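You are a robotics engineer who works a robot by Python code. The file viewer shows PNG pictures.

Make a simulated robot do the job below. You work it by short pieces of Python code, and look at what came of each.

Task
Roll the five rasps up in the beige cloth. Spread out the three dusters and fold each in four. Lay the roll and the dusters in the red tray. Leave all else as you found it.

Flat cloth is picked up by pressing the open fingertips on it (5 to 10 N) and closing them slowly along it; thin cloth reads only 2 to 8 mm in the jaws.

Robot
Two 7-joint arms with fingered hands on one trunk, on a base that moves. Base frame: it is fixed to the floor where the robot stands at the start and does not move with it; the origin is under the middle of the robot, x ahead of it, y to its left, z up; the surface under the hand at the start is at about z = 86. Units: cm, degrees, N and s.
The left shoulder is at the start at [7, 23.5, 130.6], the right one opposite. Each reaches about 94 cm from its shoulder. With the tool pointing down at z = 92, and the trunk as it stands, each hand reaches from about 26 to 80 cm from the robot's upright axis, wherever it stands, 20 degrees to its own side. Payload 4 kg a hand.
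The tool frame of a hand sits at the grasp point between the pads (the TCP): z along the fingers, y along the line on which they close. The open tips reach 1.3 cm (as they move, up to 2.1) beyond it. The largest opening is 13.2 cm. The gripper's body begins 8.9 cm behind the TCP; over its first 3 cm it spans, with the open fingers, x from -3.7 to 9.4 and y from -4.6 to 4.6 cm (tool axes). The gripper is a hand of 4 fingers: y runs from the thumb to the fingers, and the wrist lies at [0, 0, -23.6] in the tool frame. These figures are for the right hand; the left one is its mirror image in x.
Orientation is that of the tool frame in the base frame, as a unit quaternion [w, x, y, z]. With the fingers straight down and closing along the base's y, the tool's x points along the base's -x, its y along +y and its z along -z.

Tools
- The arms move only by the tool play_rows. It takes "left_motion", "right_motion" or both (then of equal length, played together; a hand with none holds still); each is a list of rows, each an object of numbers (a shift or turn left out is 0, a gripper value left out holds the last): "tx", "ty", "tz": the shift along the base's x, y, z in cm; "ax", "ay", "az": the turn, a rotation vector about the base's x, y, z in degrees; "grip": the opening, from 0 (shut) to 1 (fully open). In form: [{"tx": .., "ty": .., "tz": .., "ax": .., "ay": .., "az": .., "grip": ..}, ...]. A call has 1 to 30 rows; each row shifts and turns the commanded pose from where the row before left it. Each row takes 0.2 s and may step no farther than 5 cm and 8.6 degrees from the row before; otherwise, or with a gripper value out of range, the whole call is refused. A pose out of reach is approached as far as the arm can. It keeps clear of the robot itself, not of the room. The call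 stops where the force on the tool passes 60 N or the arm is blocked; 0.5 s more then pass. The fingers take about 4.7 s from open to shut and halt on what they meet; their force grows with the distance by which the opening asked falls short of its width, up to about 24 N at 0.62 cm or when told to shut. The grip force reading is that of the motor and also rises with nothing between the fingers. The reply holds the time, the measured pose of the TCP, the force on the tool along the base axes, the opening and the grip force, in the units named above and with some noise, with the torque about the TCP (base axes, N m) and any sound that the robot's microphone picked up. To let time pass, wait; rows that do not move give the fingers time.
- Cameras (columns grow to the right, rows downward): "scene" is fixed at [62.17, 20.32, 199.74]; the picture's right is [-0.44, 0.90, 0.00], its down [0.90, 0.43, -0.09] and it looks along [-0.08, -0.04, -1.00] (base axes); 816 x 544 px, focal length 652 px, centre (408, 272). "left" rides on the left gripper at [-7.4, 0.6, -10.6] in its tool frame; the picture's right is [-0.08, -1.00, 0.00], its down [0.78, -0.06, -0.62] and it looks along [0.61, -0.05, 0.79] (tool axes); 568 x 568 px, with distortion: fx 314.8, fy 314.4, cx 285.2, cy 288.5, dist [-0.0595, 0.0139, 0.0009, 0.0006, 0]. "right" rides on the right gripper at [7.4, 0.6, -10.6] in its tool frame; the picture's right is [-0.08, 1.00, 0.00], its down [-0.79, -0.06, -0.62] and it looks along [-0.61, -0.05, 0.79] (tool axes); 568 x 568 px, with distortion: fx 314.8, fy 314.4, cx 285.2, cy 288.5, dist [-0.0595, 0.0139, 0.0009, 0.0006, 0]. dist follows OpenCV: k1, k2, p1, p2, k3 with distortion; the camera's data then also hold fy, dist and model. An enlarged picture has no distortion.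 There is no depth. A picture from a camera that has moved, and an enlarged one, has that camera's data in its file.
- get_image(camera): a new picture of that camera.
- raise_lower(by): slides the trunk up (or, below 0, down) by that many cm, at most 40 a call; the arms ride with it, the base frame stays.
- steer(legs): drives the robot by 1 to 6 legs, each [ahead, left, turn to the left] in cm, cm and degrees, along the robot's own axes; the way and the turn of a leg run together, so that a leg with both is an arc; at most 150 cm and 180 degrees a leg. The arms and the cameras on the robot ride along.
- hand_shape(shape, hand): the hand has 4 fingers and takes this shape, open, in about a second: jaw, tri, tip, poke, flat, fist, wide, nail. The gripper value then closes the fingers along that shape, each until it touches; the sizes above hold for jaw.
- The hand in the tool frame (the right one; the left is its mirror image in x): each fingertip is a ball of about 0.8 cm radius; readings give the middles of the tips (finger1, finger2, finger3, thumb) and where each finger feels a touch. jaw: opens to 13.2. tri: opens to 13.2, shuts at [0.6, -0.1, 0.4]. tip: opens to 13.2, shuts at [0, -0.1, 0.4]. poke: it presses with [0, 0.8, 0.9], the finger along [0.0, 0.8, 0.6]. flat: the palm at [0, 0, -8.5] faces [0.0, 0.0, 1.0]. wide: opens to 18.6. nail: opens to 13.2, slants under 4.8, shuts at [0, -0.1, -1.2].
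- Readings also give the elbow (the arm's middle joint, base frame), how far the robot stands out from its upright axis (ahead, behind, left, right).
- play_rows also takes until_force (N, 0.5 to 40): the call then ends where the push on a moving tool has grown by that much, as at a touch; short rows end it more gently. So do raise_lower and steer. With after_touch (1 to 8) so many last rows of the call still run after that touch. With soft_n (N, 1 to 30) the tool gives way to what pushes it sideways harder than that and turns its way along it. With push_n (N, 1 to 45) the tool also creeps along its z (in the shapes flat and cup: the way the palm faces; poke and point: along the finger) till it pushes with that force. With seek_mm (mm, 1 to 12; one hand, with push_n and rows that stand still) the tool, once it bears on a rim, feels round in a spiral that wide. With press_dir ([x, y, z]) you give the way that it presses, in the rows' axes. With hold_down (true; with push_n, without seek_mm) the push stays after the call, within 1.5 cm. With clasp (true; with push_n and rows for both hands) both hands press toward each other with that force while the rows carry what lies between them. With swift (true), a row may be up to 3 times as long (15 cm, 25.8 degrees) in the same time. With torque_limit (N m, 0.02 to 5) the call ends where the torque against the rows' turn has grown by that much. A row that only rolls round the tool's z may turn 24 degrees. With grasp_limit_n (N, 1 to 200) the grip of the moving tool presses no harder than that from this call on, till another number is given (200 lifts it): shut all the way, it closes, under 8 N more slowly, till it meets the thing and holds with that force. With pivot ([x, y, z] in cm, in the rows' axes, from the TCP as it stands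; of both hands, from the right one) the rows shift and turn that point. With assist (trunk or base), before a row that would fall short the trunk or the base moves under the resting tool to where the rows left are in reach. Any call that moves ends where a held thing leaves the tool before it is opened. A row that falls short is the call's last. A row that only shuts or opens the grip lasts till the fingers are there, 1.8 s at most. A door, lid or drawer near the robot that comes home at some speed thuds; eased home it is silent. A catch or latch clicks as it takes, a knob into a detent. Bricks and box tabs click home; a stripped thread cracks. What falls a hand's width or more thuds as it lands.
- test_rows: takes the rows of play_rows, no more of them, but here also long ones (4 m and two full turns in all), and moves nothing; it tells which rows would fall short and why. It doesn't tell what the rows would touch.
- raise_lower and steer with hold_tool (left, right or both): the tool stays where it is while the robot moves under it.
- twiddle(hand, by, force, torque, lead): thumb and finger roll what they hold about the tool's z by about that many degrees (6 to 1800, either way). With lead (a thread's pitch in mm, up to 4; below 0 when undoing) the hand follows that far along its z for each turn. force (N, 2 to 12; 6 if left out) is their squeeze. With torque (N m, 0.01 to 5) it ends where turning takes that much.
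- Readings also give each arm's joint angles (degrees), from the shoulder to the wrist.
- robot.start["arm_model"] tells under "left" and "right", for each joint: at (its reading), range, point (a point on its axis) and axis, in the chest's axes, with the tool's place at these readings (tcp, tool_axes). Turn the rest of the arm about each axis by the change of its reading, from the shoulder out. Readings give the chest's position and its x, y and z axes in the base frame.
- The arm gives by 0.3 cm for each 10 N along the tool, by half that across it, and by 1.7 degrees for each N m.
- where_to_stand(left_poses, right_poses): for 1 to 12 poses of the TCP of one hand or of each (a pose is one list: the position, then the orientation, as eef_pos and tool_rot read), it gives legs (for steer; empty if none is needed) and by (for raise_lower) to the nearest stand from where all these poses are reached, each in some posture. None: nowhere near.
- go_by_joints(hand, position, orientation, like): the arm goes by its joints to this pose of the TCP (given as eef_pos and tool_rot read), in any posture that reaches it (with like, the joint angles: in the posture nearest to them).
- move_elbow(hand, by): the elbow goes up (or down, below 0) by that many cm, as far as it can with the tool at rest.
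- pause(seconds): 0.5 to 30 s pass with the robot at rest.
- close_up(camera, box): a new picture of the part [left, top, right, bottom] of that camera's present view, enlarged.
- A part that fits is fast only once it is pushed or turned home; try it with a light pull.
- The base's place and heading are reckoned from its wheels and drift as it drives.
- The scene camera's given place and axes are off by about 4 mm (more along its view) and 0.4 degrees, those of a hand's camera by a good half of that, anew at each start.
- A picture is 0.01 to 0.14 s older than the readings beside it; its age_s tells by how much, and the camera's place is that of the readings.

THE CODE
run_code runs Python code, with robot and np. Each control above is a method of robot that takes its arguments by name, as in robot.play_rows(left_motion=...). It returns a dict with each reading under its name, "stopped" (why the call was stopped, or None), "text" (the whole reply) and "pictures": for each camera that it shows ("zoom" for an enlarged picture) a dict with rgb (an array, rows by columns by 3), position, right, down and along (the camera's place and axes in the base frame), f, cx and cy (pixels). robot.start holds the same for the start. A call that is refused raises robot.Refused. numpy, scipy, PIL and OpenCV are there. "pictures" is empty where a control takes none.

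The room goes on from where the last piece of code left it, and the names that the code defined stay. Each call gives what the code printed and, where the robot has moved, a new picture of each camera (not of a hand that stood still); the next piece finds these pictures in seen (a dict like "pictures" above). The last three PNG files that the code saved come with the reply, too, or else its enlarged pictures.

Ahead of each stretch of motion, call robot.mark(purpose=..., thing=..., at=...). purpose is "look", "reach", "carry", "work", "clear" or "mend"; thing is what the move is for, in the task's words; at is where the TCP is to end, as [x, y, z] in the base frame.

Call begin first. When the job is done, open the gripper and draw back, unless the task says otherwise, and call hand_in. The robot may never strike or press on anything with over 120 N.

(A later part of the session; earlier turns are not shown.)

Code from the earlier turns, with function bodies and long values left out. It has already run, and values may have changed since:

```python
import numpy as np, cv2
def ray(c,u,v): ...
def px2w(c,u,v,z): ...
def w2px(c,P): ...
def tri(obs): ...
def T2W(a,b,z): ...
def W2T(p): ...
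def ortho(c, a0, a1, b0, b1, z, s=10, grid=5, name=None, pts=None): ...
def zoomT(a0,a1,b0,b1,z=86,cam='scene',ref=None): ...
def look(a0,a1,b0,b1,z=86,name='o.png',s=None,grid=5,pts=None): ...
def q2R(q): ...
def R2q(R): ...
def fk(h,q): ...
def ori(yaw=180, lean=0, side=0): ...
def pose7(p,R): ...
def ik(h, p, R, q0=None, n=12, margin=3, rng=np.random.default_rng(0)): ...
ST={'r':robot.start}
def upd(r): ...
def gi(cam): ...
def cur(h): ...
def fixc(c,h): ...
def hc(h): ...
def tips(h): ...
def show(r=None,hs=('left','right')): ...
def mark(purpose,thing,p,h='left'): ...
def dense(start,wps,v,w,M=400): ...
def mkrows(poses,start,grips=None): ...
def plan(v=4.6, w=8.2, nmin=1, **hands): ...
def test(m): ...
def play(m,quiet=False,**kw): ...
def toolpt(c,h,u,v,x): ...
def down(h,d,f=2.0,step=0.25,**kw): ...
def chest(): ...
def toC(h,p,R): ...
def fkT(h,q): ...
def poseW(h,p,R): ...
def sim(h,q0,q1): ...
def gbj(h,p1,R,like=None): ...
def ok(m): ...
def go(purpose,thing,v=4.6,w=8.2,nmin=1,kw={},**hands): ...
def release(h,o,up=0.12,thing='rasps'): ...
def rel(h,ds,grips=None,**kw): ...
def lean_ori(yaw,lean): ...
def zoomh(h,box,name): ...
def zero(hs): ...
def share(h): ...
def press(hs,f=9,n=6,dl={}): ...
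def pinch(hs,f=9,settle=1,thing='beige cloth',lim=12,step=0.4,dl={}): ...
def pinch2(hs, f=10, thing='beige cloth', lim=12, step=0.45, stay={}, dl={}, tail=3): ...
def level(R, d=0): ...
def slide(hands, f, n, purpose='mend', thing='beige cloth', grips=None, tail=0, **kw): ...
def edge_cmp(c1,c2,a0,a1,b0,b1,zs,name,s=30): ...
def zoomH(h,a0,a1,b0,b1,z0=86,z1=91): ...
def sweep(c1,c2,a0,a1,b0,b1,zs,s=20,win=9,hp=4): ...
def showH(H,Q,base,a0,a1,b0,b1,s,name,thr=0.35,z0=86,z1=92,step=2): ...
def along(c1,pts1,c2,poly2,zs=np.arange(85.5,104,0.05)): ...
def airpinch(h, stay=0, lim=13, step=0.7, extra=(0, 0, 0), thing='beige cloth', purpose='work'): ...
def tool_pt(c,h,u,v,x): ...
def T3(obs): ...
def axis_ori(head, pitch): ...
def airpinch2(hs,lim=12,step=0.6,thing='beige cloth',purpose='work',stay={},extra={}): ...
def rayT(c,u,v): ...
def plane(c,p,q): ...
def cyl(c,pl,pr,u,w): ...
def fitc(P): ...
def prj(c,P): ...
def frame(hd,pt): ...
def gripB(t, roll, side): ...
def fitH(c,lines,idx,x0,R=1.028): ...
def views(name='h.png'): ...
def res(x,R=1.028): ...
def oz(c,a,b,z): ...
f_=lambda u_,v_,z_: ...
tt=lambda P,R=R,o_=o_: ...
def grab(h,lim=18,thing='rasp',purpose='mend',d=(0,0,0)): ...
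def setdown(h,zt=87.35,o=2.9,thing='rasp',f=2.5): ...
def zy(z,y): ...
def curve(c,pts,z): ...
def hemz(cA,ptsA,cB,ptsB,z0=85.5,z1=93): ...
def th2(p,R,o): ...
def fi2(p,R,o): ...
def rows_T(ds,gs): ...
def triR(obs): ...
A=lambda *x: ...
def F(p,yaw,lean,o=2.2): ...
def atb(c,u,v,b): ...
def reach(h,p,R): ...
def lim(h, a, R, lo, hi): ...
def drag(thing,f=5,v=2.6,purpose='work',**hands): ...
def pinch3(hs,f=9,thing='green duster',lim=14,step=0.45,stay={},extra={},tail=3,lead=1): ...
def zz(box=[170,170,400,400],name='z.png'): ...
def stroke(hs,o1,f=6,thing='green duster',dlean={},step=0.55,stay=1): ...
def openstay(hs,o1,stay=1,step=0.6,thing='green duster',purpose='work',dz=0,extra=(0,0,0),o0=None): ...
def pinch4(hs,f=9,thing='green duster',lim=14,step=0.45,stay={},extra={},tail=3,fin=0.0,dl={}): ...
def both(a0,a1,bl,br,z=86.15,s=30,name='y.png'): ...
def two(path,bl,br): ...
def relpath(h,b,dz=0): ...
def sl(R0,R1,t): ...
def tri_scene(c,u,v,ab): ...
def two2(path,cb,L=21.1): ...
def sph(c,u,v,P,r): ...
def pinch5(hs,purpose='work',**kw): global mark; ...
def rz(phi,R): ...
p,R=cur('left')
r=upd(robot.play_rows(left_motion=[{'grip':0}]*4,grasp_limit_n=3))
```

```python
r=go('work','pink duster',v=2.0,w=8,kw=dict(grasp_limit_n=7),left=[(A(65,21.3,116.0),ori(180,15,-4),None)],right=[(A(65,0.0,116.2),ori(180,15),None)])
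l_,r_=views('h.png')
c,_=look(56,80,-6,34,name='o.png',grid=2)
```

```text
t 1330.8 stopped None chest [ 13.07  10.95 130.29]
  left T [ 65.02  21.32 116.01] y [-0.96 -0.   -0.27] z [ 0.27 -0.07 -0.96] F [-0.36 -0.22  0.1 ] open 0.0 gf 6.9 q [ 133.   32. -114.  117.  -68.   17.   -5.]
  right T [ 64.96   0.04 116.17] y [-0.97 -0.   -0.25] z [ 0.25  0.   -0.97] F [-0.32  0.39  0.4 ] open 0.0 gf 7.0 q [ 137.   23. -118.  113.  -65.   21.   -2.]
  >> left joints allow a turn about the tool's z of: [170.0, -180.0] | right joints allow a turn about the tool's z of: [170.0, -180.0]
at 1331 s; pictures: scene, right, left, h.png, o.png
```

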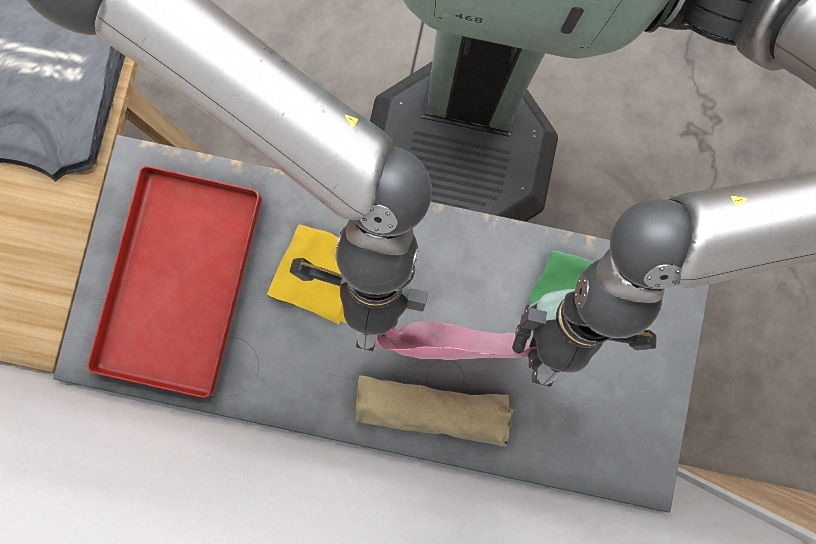

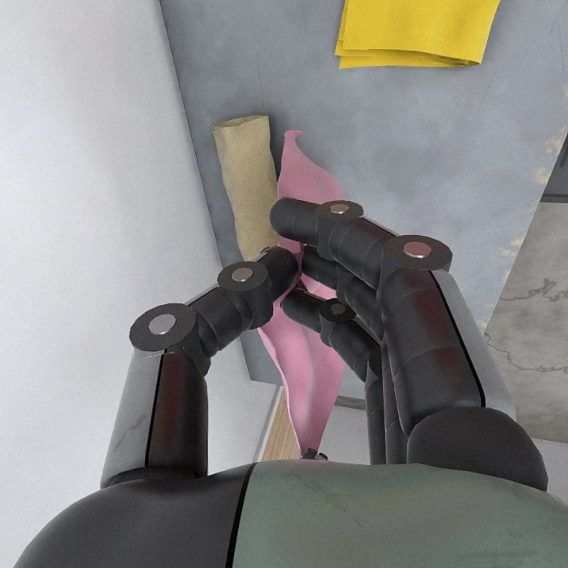

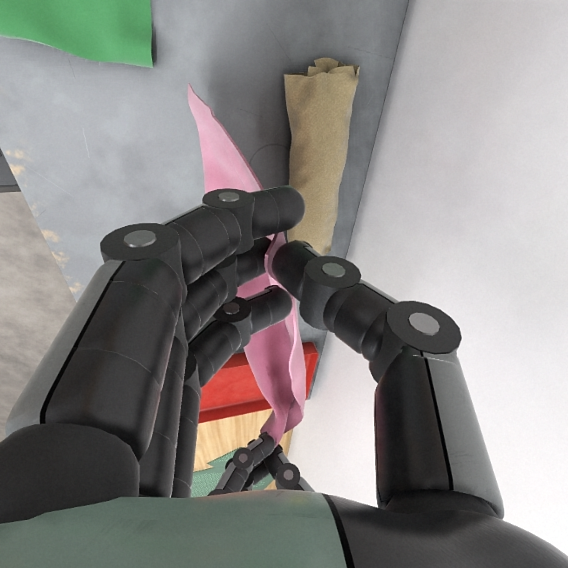

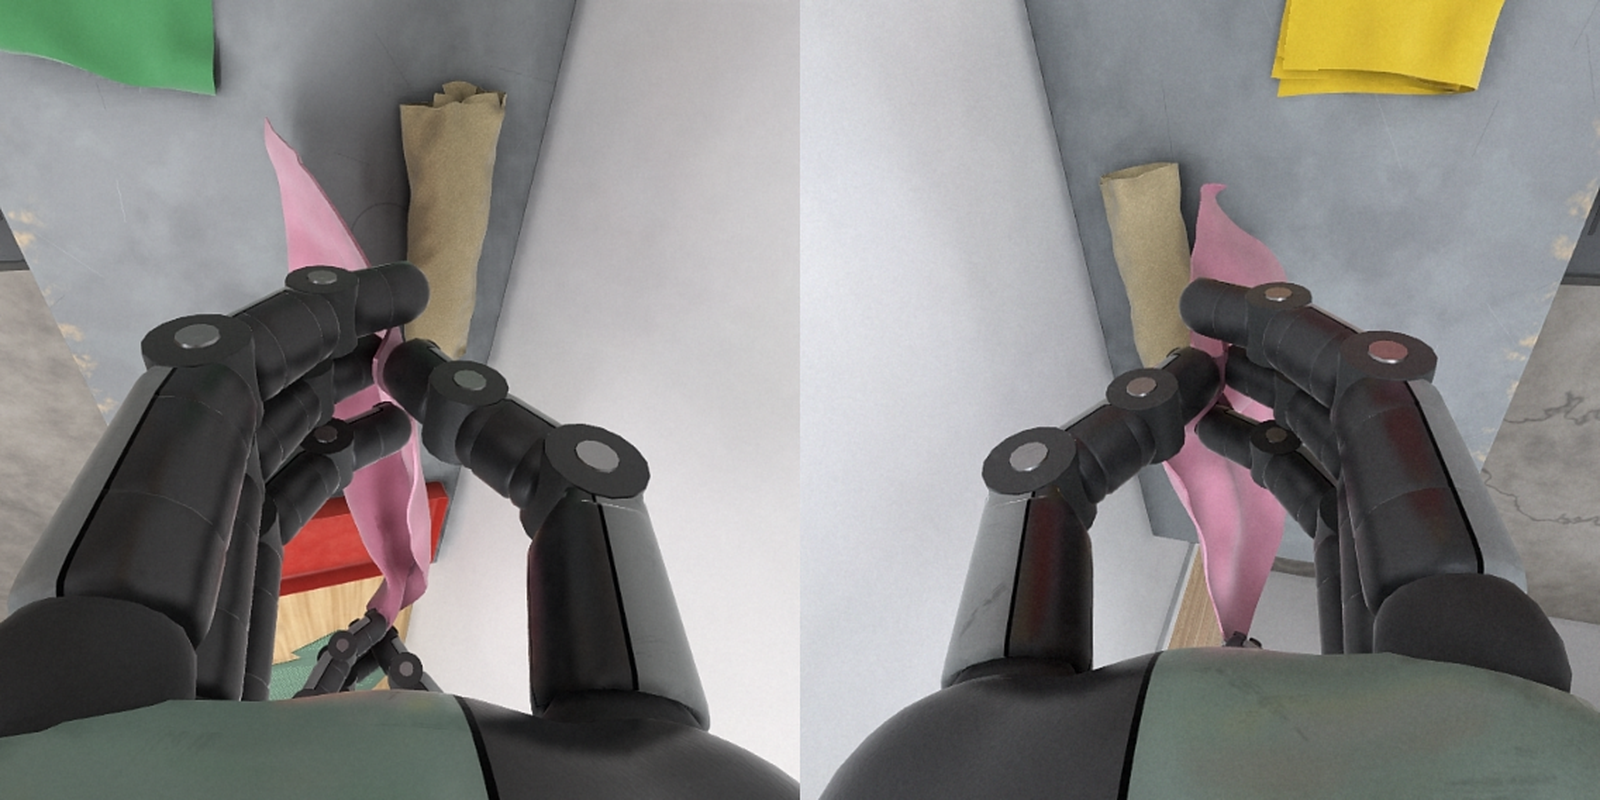

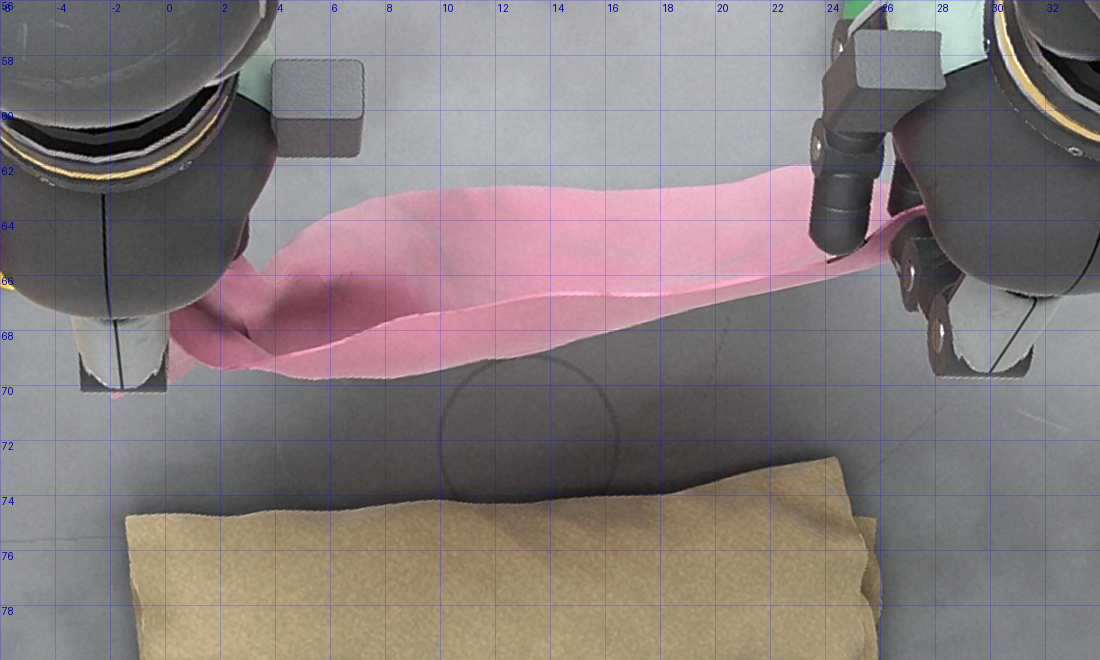

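```python
print(tri_scene(r_,286,131,(70.4,-1.7)))
for z in (88,89,90,91,92): print(z,W2T(px2w(l_,190,85,z)).round(1),W2T(px2w(r_,302,133,z)).round(1))
zoomh('left',[220,360,340,480],'z1.png')
```

```text
(array([70.15, -1.28, 95.82]), array([69.95, -1.11, 95.81]))
88 [62.5 23.3 88. ] [70.4  0.6 88. ]
89 [62.4 23.5 89. ] [70.2  0.4 89. ]
90 [62.4 23.7 90. ] [70.   0.1 90. ]
91 [62.4 23.8 91. ] [69.7 -0.1 91. ]
92 [62.4 24.  92. ] [69.5 -0.3 92. ]
at 1331 s; pictures: z1.png
```

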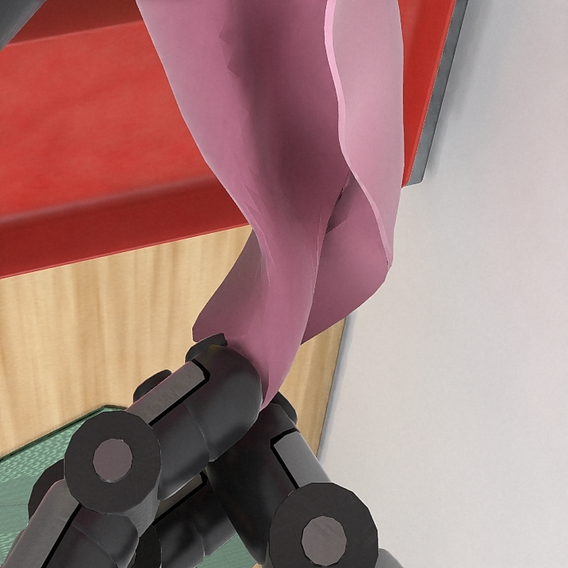

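```python
W=dict(left=[(A(72.5,21.6,113.6),ori(180,18,-4),None),(A(69,21.8,110.2),ori(180,20,-3),None),(A(63,21.9,105.2),ori(180,22,-2),None),(A(56.5,22,99.6),ori(180,22,-1),None)],
       right=[(A(69,-0.2,110.5),ori(180,18),None),(A(66.5,-0.4,106.0),ori(180,20),None),(A(62.5,-0.6,101.5),ori(180,22),None),(A(58.5,-0.8,97.6),ori(180,22),None)])
for (p,_,_),(q,_,_) in zip(W['left'],W['right']): print(np.linalg.norm(p-q))
r=go('work','pink duster',v=2.4,w=6,**W)
l_,r_=views('h.png')
c,_=look(42,86,-15,35,name='o.png')
```

```text
22.295739503322153
22.731695933211846
22.80767414709356
22.974768769239006
t 1334.8 stopped None chest [ 13.05  10.96 130.33]
  left T [56.47 22.   99.55] y [-0.93 -0.   -0.37] z [ 0.37 -0.02 -0.93] F [-0.34 -0.12  0.  ] open 0.0 gf 7.3 q [ 118.   26. -123.  138.  -64.  -19.   16.]
  right T [58.52 -0.8  97.66] y [-0.93  0.   -0.37] z [ 0.37  0.   -0.93] F [-0.22 -0.05  0.  ] open 0.0 gf 7.4 q [ 119.   18. -128.  131.  -58.  -17.   17.]
  >> left joints allow a turn about the tool's z of: [190.0, -150.0] | right joints allow a turn about the tool's z of: [160.0, -190.0]
at 1335 s; pictures: scene, right, left, h.png, o.png
```

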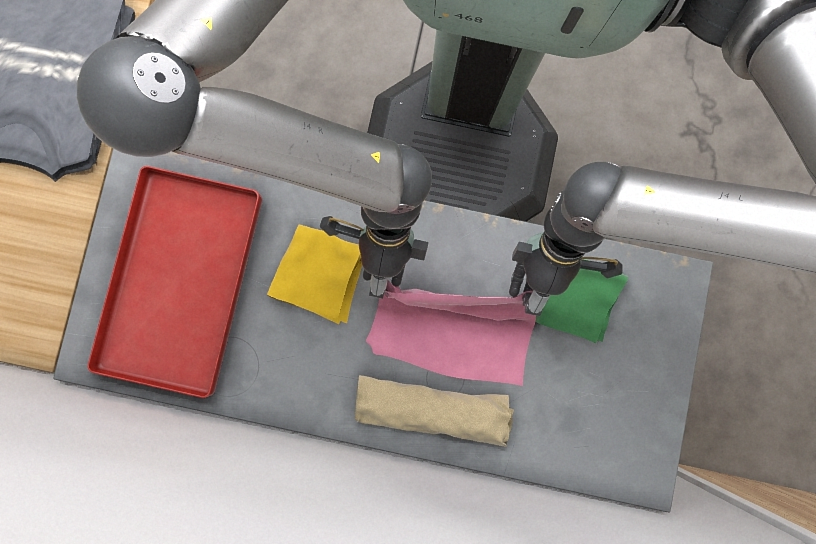

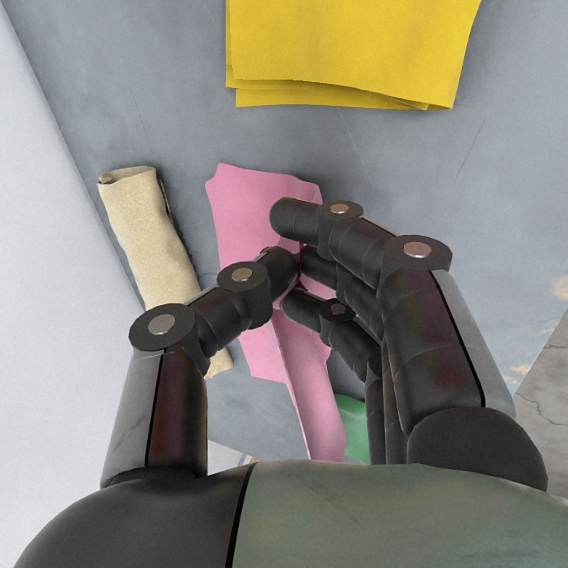

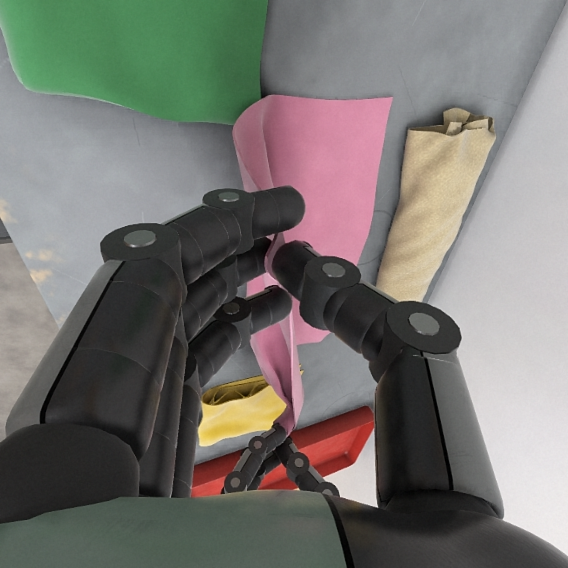

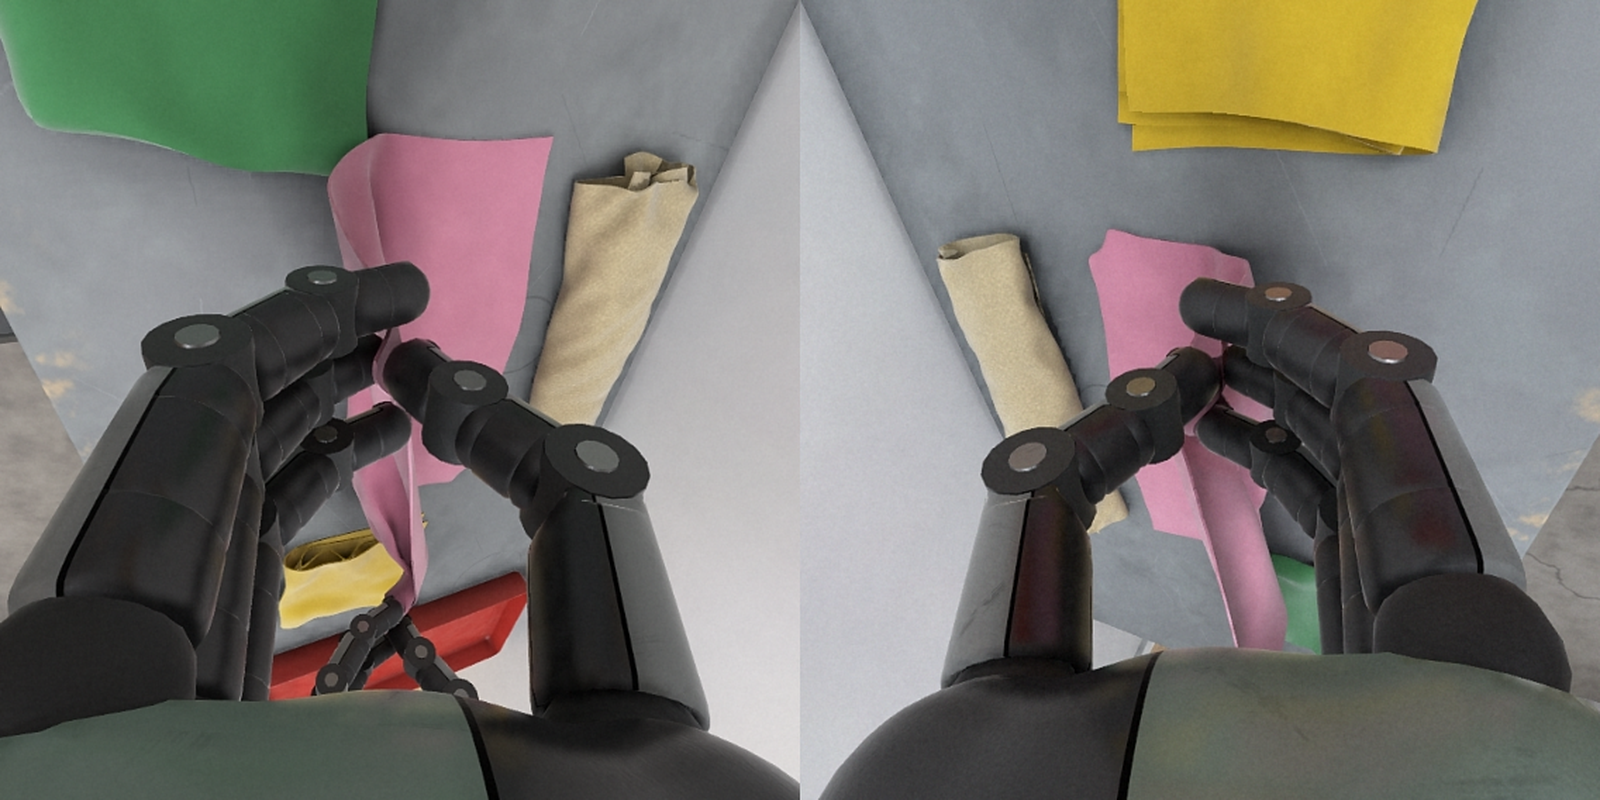

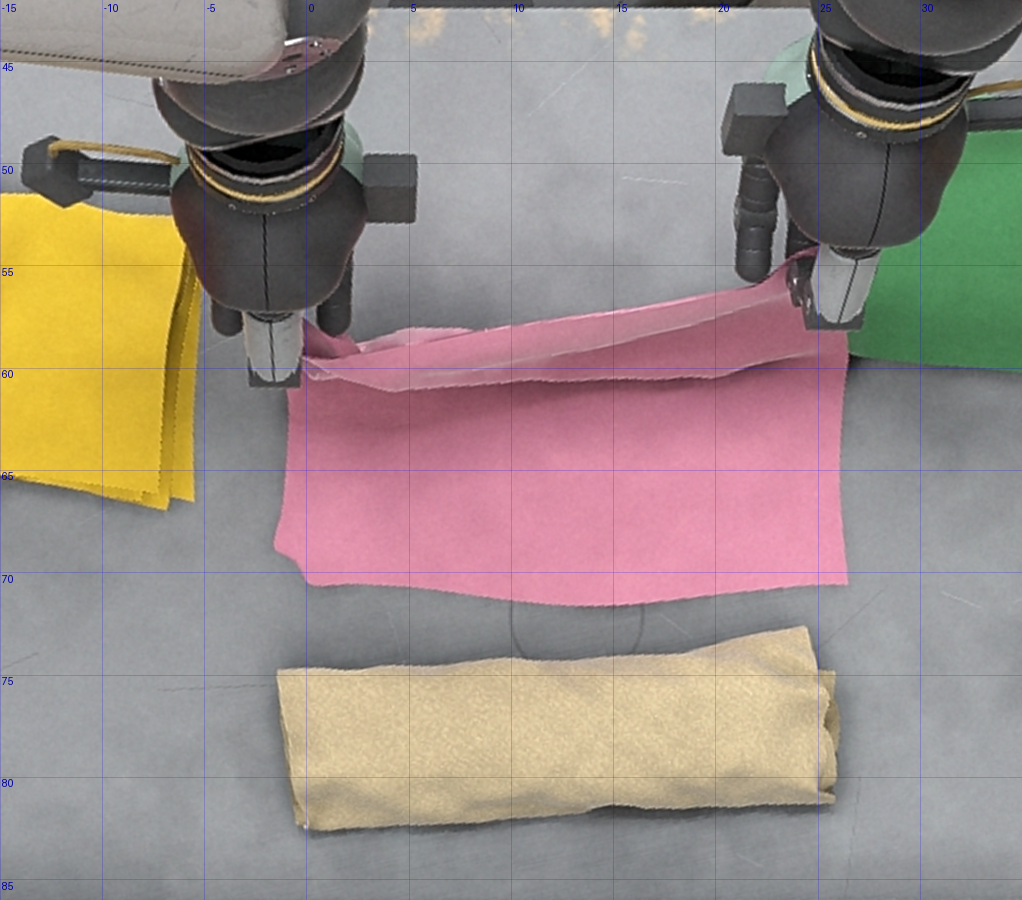

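```python
W=dict(left=[(A(63,21.2,106.5),ori(180,20,-2),None),(A(70.5,21.2,111.6),ori(180,18,-2),None)],
       right=[(A(64,-2.8,103.6),ori(180,20),None),(A(70.5,-3.4,108.0),ori(180,18),None)])
for (p,_,_),(q,_,_) in zip(W['left'],W['right']): print(np.linalg.norm(p-q))
r=go('mend','pink duster',v=2.4,w=6,**W)
l_,r_=views('h.png')
c,_=look(50,86,-12,34,name='o.png')
```

```text
24.195247467219673
24.86201922612079
t 1337.3 stopped None chest [ 13.11  10.89 130.26]
  left T [ 70.53  21.12 111.68] y [-0.95 -0.01 -0.31] z [ 0.31 -0.03 -0.95] F [-0.07 -4.1  -0.8 ] open 0.0 gf 7.5 q [ 127.   27. -118.  109.  -65.   10.   -9.]
  right T [ 70.51  -3.24 108.15] y [-0.95 -0.   -0.32] z [ 0.32  0.   -0.95] F [-0.42  4.22  1.1 ] open 0.0 gf 6.9 q [ 128.   24. -126.  110.  -58.    8.   -7.]
  >> left joints allow a turn about the tool's z of: [170.0, -180.0] | right joints allow a turn about the tool's z of: [180.0, -170.0]
at 1338 s; pictures: scene, right, left, h.png, o.png
```

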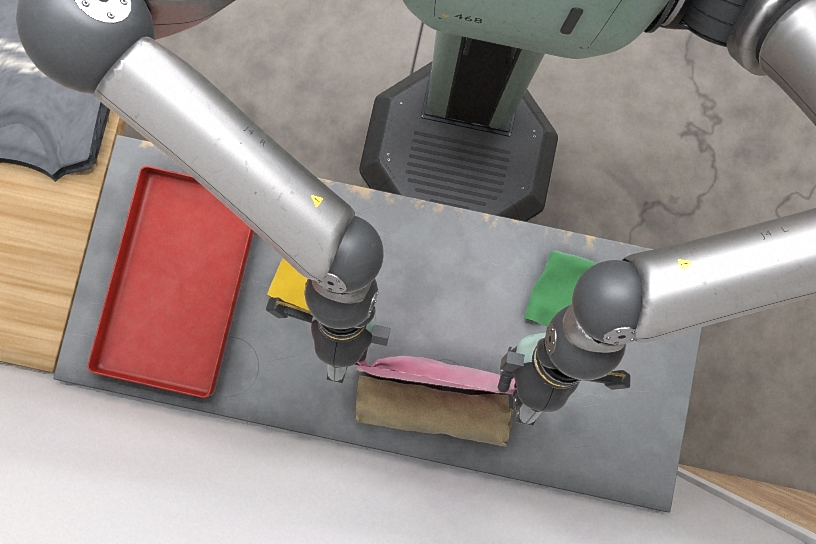

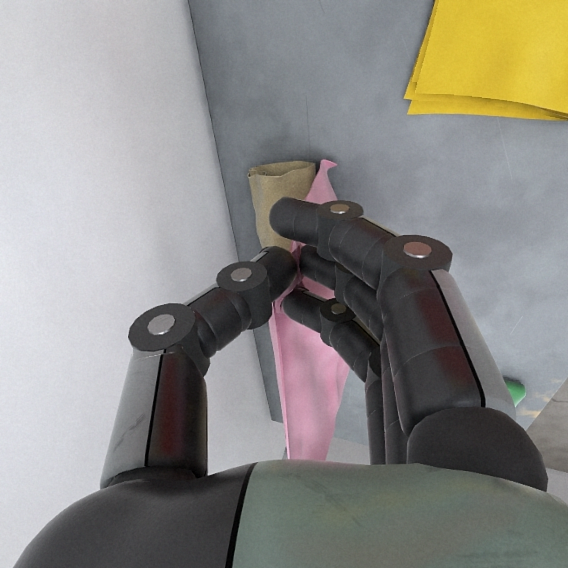

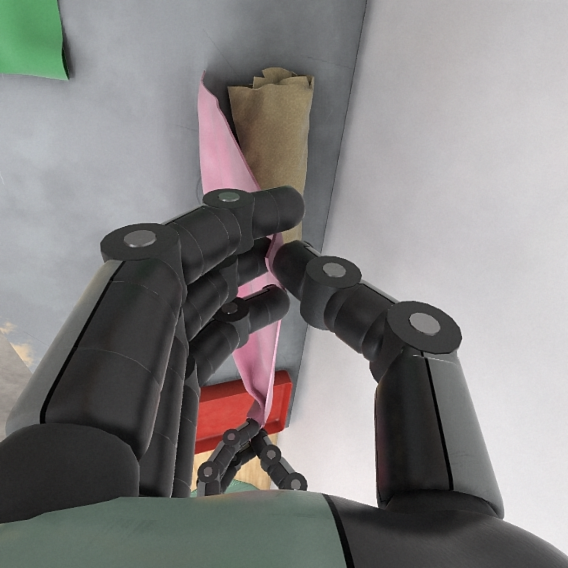

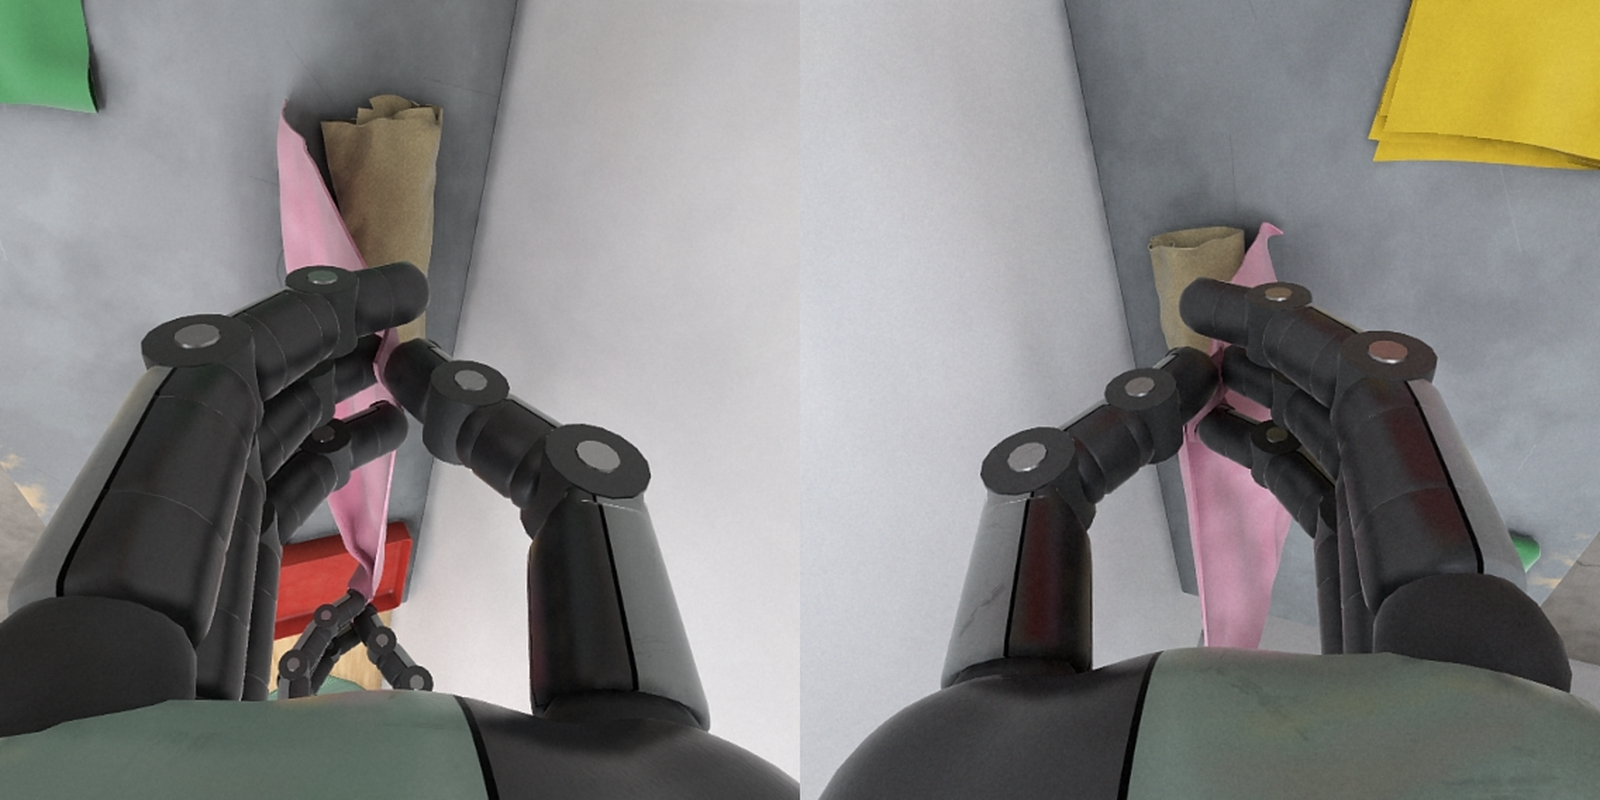

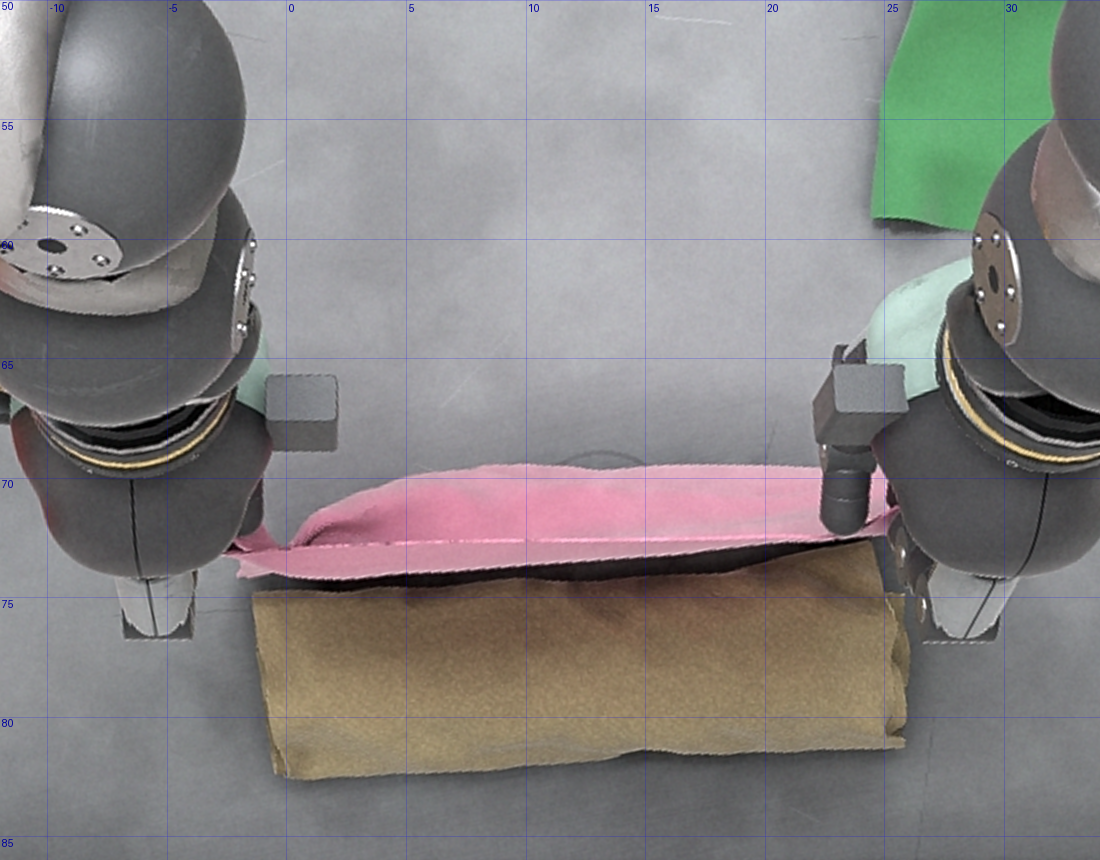

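```python
for z in (86,87,88,89,90,91,92): print(z,W2T(px2w(l_,203,71,z)).round(1),W2T(px2w(r_,326,160,z)).round(1))
print(tri_scene(r_,322,162,(74.1,-2.0)))
lz=zoomh('left',[170,50,290,170],'z1.png');rz_=zoomh('right',[280,130,360,210],'z2.png');zoomh('left',[200,340,300,440],'z3.png')
```

```text
86 [70.3 25.5 86. ] [73.8 -1.3 86. ]
87 [70.2 25.5 87. ] [73.6 -1.5 87. ]
88 [70.1 25.6 88. ] [73.3 -1.8 88. ]
89 [70.  25.7 89. ] [73.1 -2.1 89. ]
90 [69.9 25.8 90. ] [72.9 -2.4 90. ]
91 [69.8 25.9 91. ] [72.7 -2.7 91. ]
92 [69.7 26.  92. ] [72.5 -3.  92. ]
(array([73.66, -1.74, 88.31]), array([73.92, -1.85, 88.34]))
at 1339 s; pictures: z1.png, z2.png, z3.png
```

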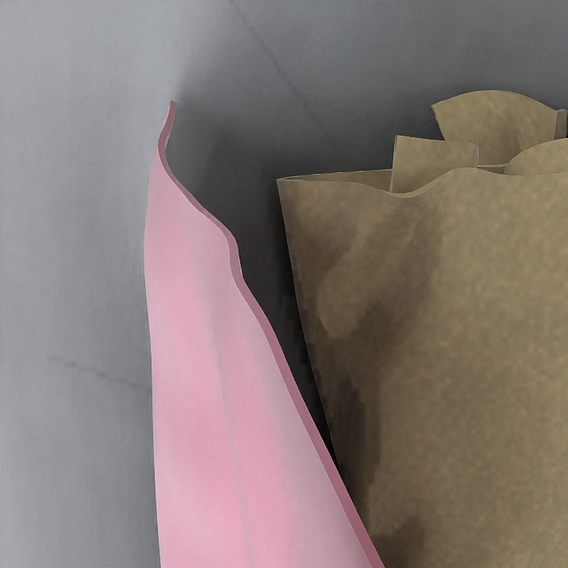

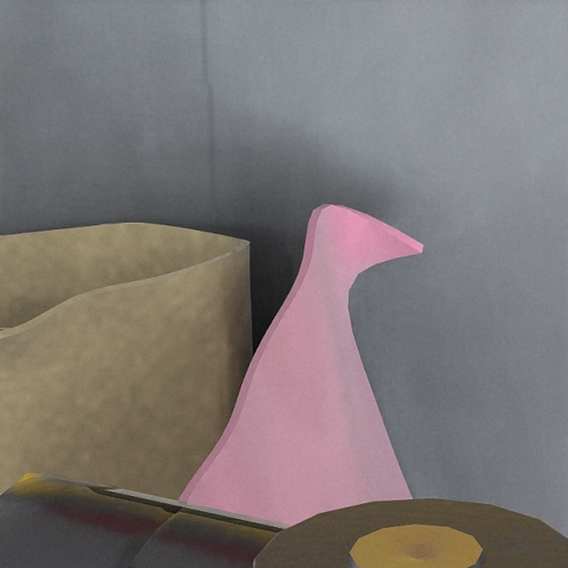

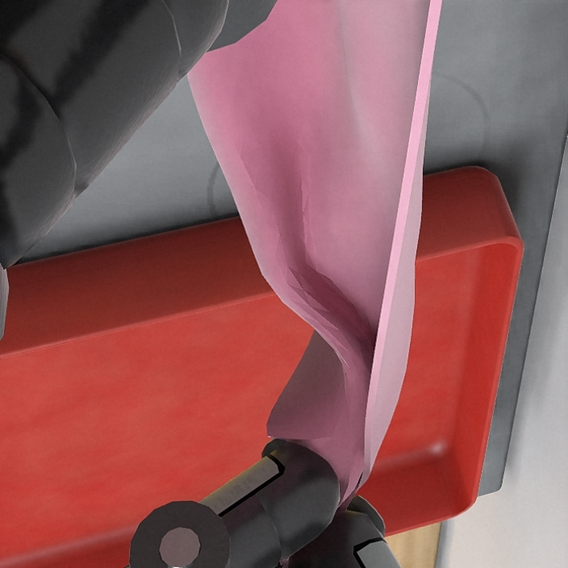

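```python
W=dict(left=[(A(71,21.3,112.2),ori(180,18,-2),None),(A(68,21.2,108.4),ori(180,20,-2),None),(A(62.5,21.4,103.6),ori(180,22,-2),None),(A(56.5,21.6,98.6),ori(180,22,-1),None)],
       right=[(A(70.3,-1.7,105.6),ori(180,18),None),(A(67.5,-1.8,102.0),ori(180,20),None),(A(63.3,-1.8,98.2),ori(180,22),None),(A(59.5,-1.7,94.8),ori(180,22),None)])
for (p,_,_),(q,_,_) in zip(W['left'],W['right']): print(np.linalg.norm(p-q))
r=go('work','pink duster',v=2.2,w=6,**W)
l_,r_=views('h.png')
c,_=look(42,86,-15,35,name='o.png')
```

```text
23.938462774372127
23.87907033366249
23.833589742210464
23.79768896342668
t 1341.6 stopped None chest [ 13.07  10.87 130.31]
  left T [56.48 21.68 98.5 ] y [-0.93 -0.   -0.37] z [ 0.37 -0.02 -0.93] F [ 0.11 -1.67 -0.4 ] open 0.0 gf 7.2 q [ 116.   24. -124.  138.  -63.  -21.   17.]
  right T [59.51 -1.81 94.65] y [-0.93  0.   -0.37] z [ 0.37 -0.01 -0.93] F [-0.93  1.25  0.8 ] open 0.0 gf 7.6 q [ 113.   20. -128.  128.  -59.  -21.   13.]
  >> left joints allow a turn about the tool's z of: [190.0, -150.0] | right joints allow a turn about the tool's z of: [160.0, -190.0]
at 1342 s; pictures: scene, right, left, h.png, o.png
```

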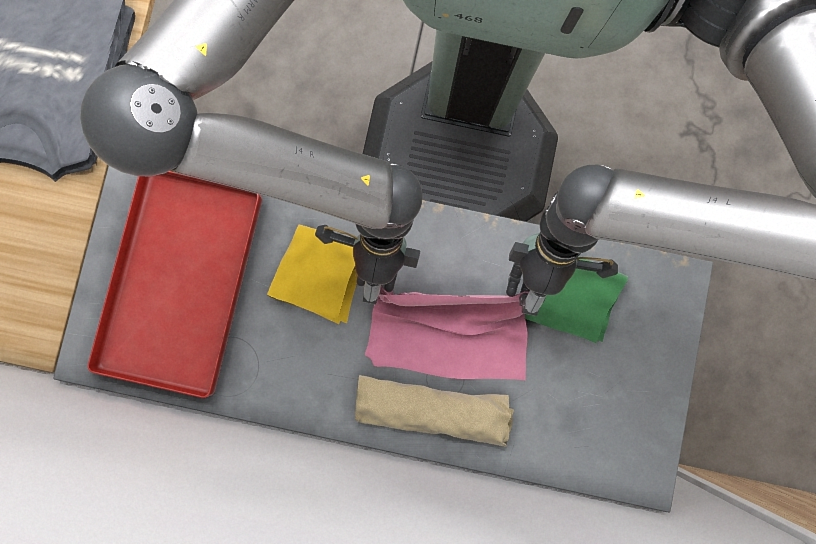

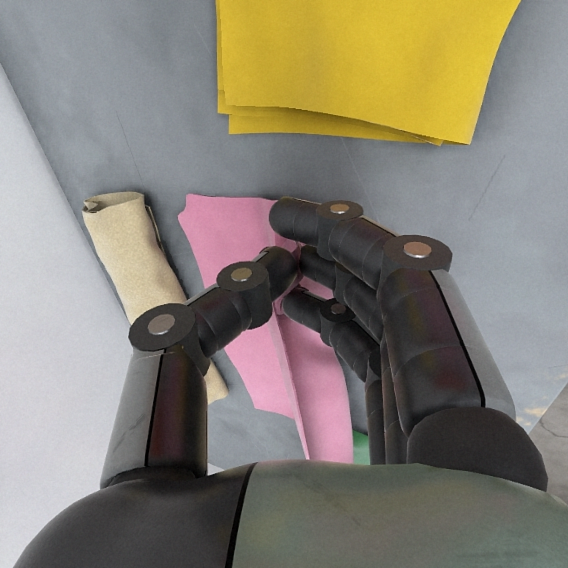

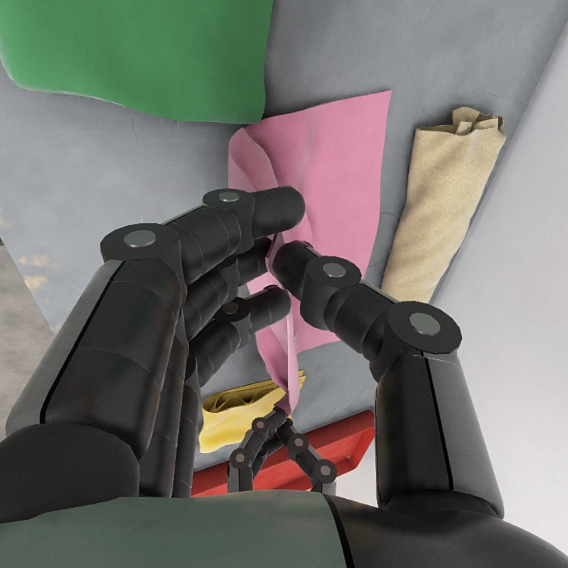

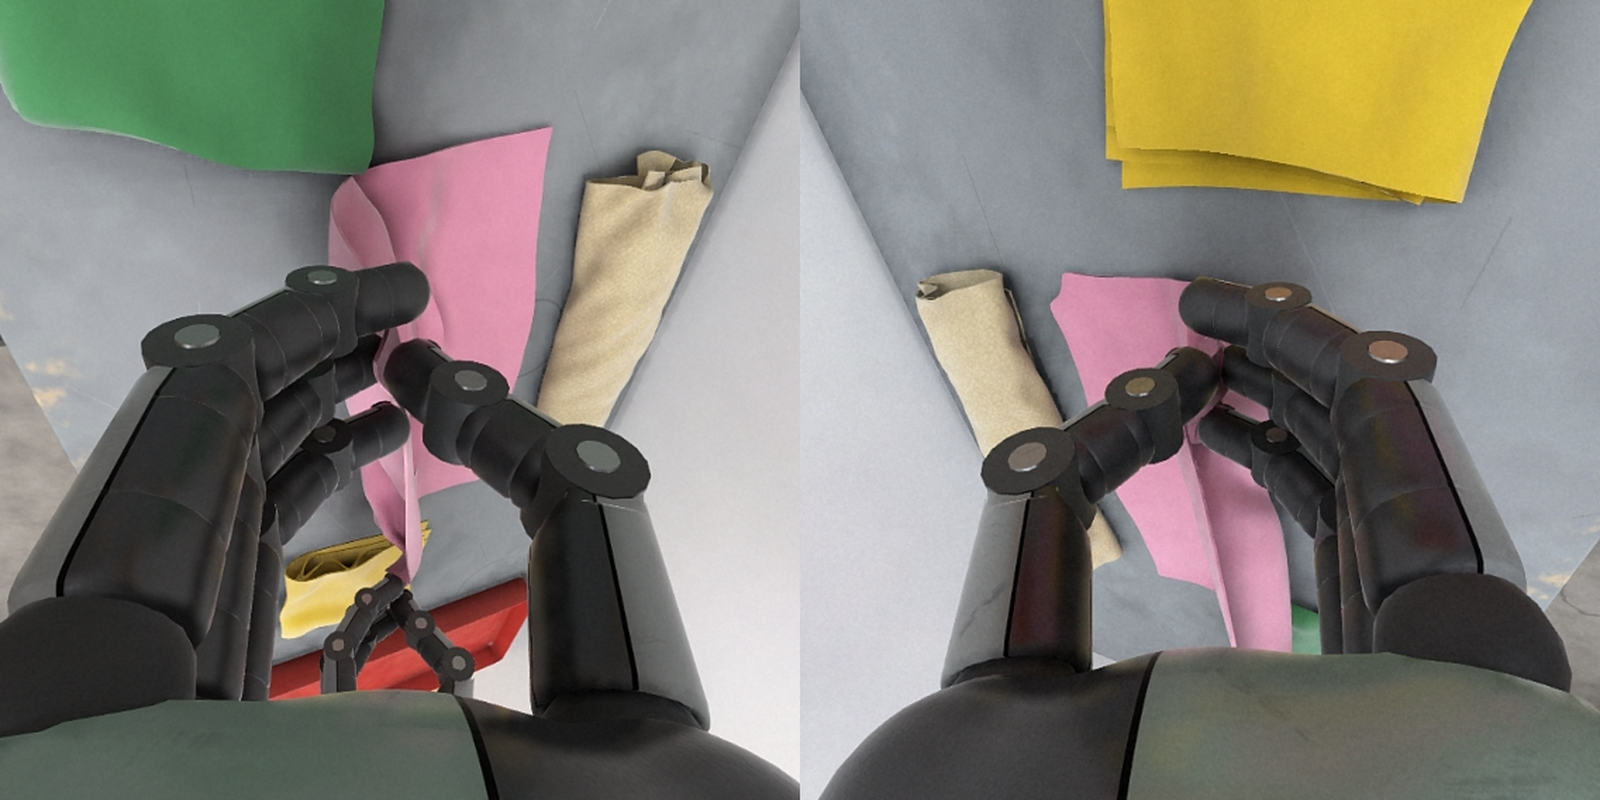

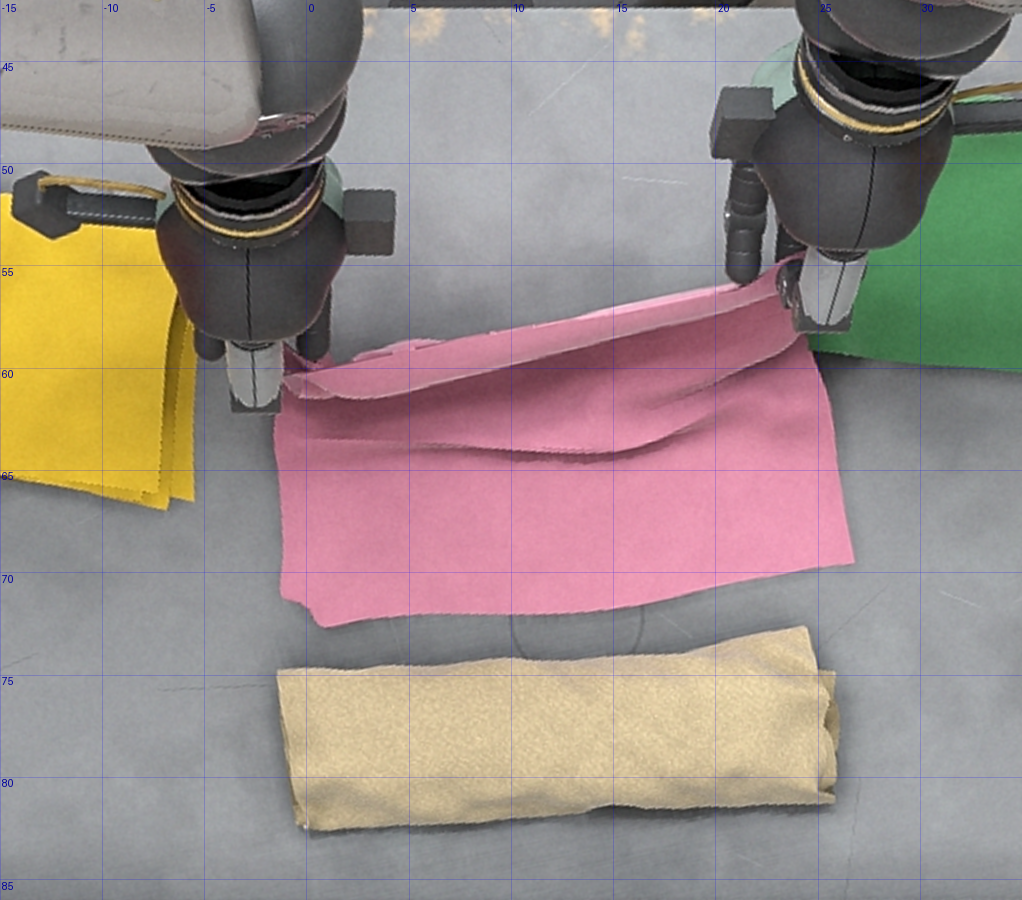

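```python
W=dict(left=[(A(50.6,21.2,93.2),ori(180,20,-1),None),(A(45.0,20.7,88.3),ori(180,14,0),None)],
       right=[(A(55.4,-1.8,91.3),ori(180,20),None),(A(51.8,-1.9,88.5),ori(180,14),None)])
for (p,_,_),(q,_,_) in zip(W['left'],W['right']): print(np.linalg.norm(p-q))
r=go('work','pink duster',v=2.0,w=6,**W)
l_,r_=views('h.png')
c,_=look(40,80,-15,35,name='o.png')
```

```text
23.57222942362474
23.601694854395518
t 1345.4 stopped None chest [ 13.03  10.88 130.36]
  left T [45.07 20.79 88.3 ] y [-0.97 -0.   -0.25] z [ 0.25  0.   -0.97] F [ 0.54 -1.16  0.3 ] open 0.0 gf 7.3 q [ 100.   10. -130.  140.  -64.  -34.   34.]
  right T [51.8  -1.91 88.55] y [-0.97  0.   -0.25] z [ 0.25 -0.   -0.97] F [-1.17  1.11  0.8 ] open 0.0 gf 7.0 q [ 101.   20. -128.  131.  -61.  -26.   16.]
  >> left joints allow a turn about the tool's z of: [210.0, -140.0] | right joints allow a turn about the tool's z of: [160.0, -190.0]
at 1345 s; pictures: scene, right, left, h.png, o.png
```

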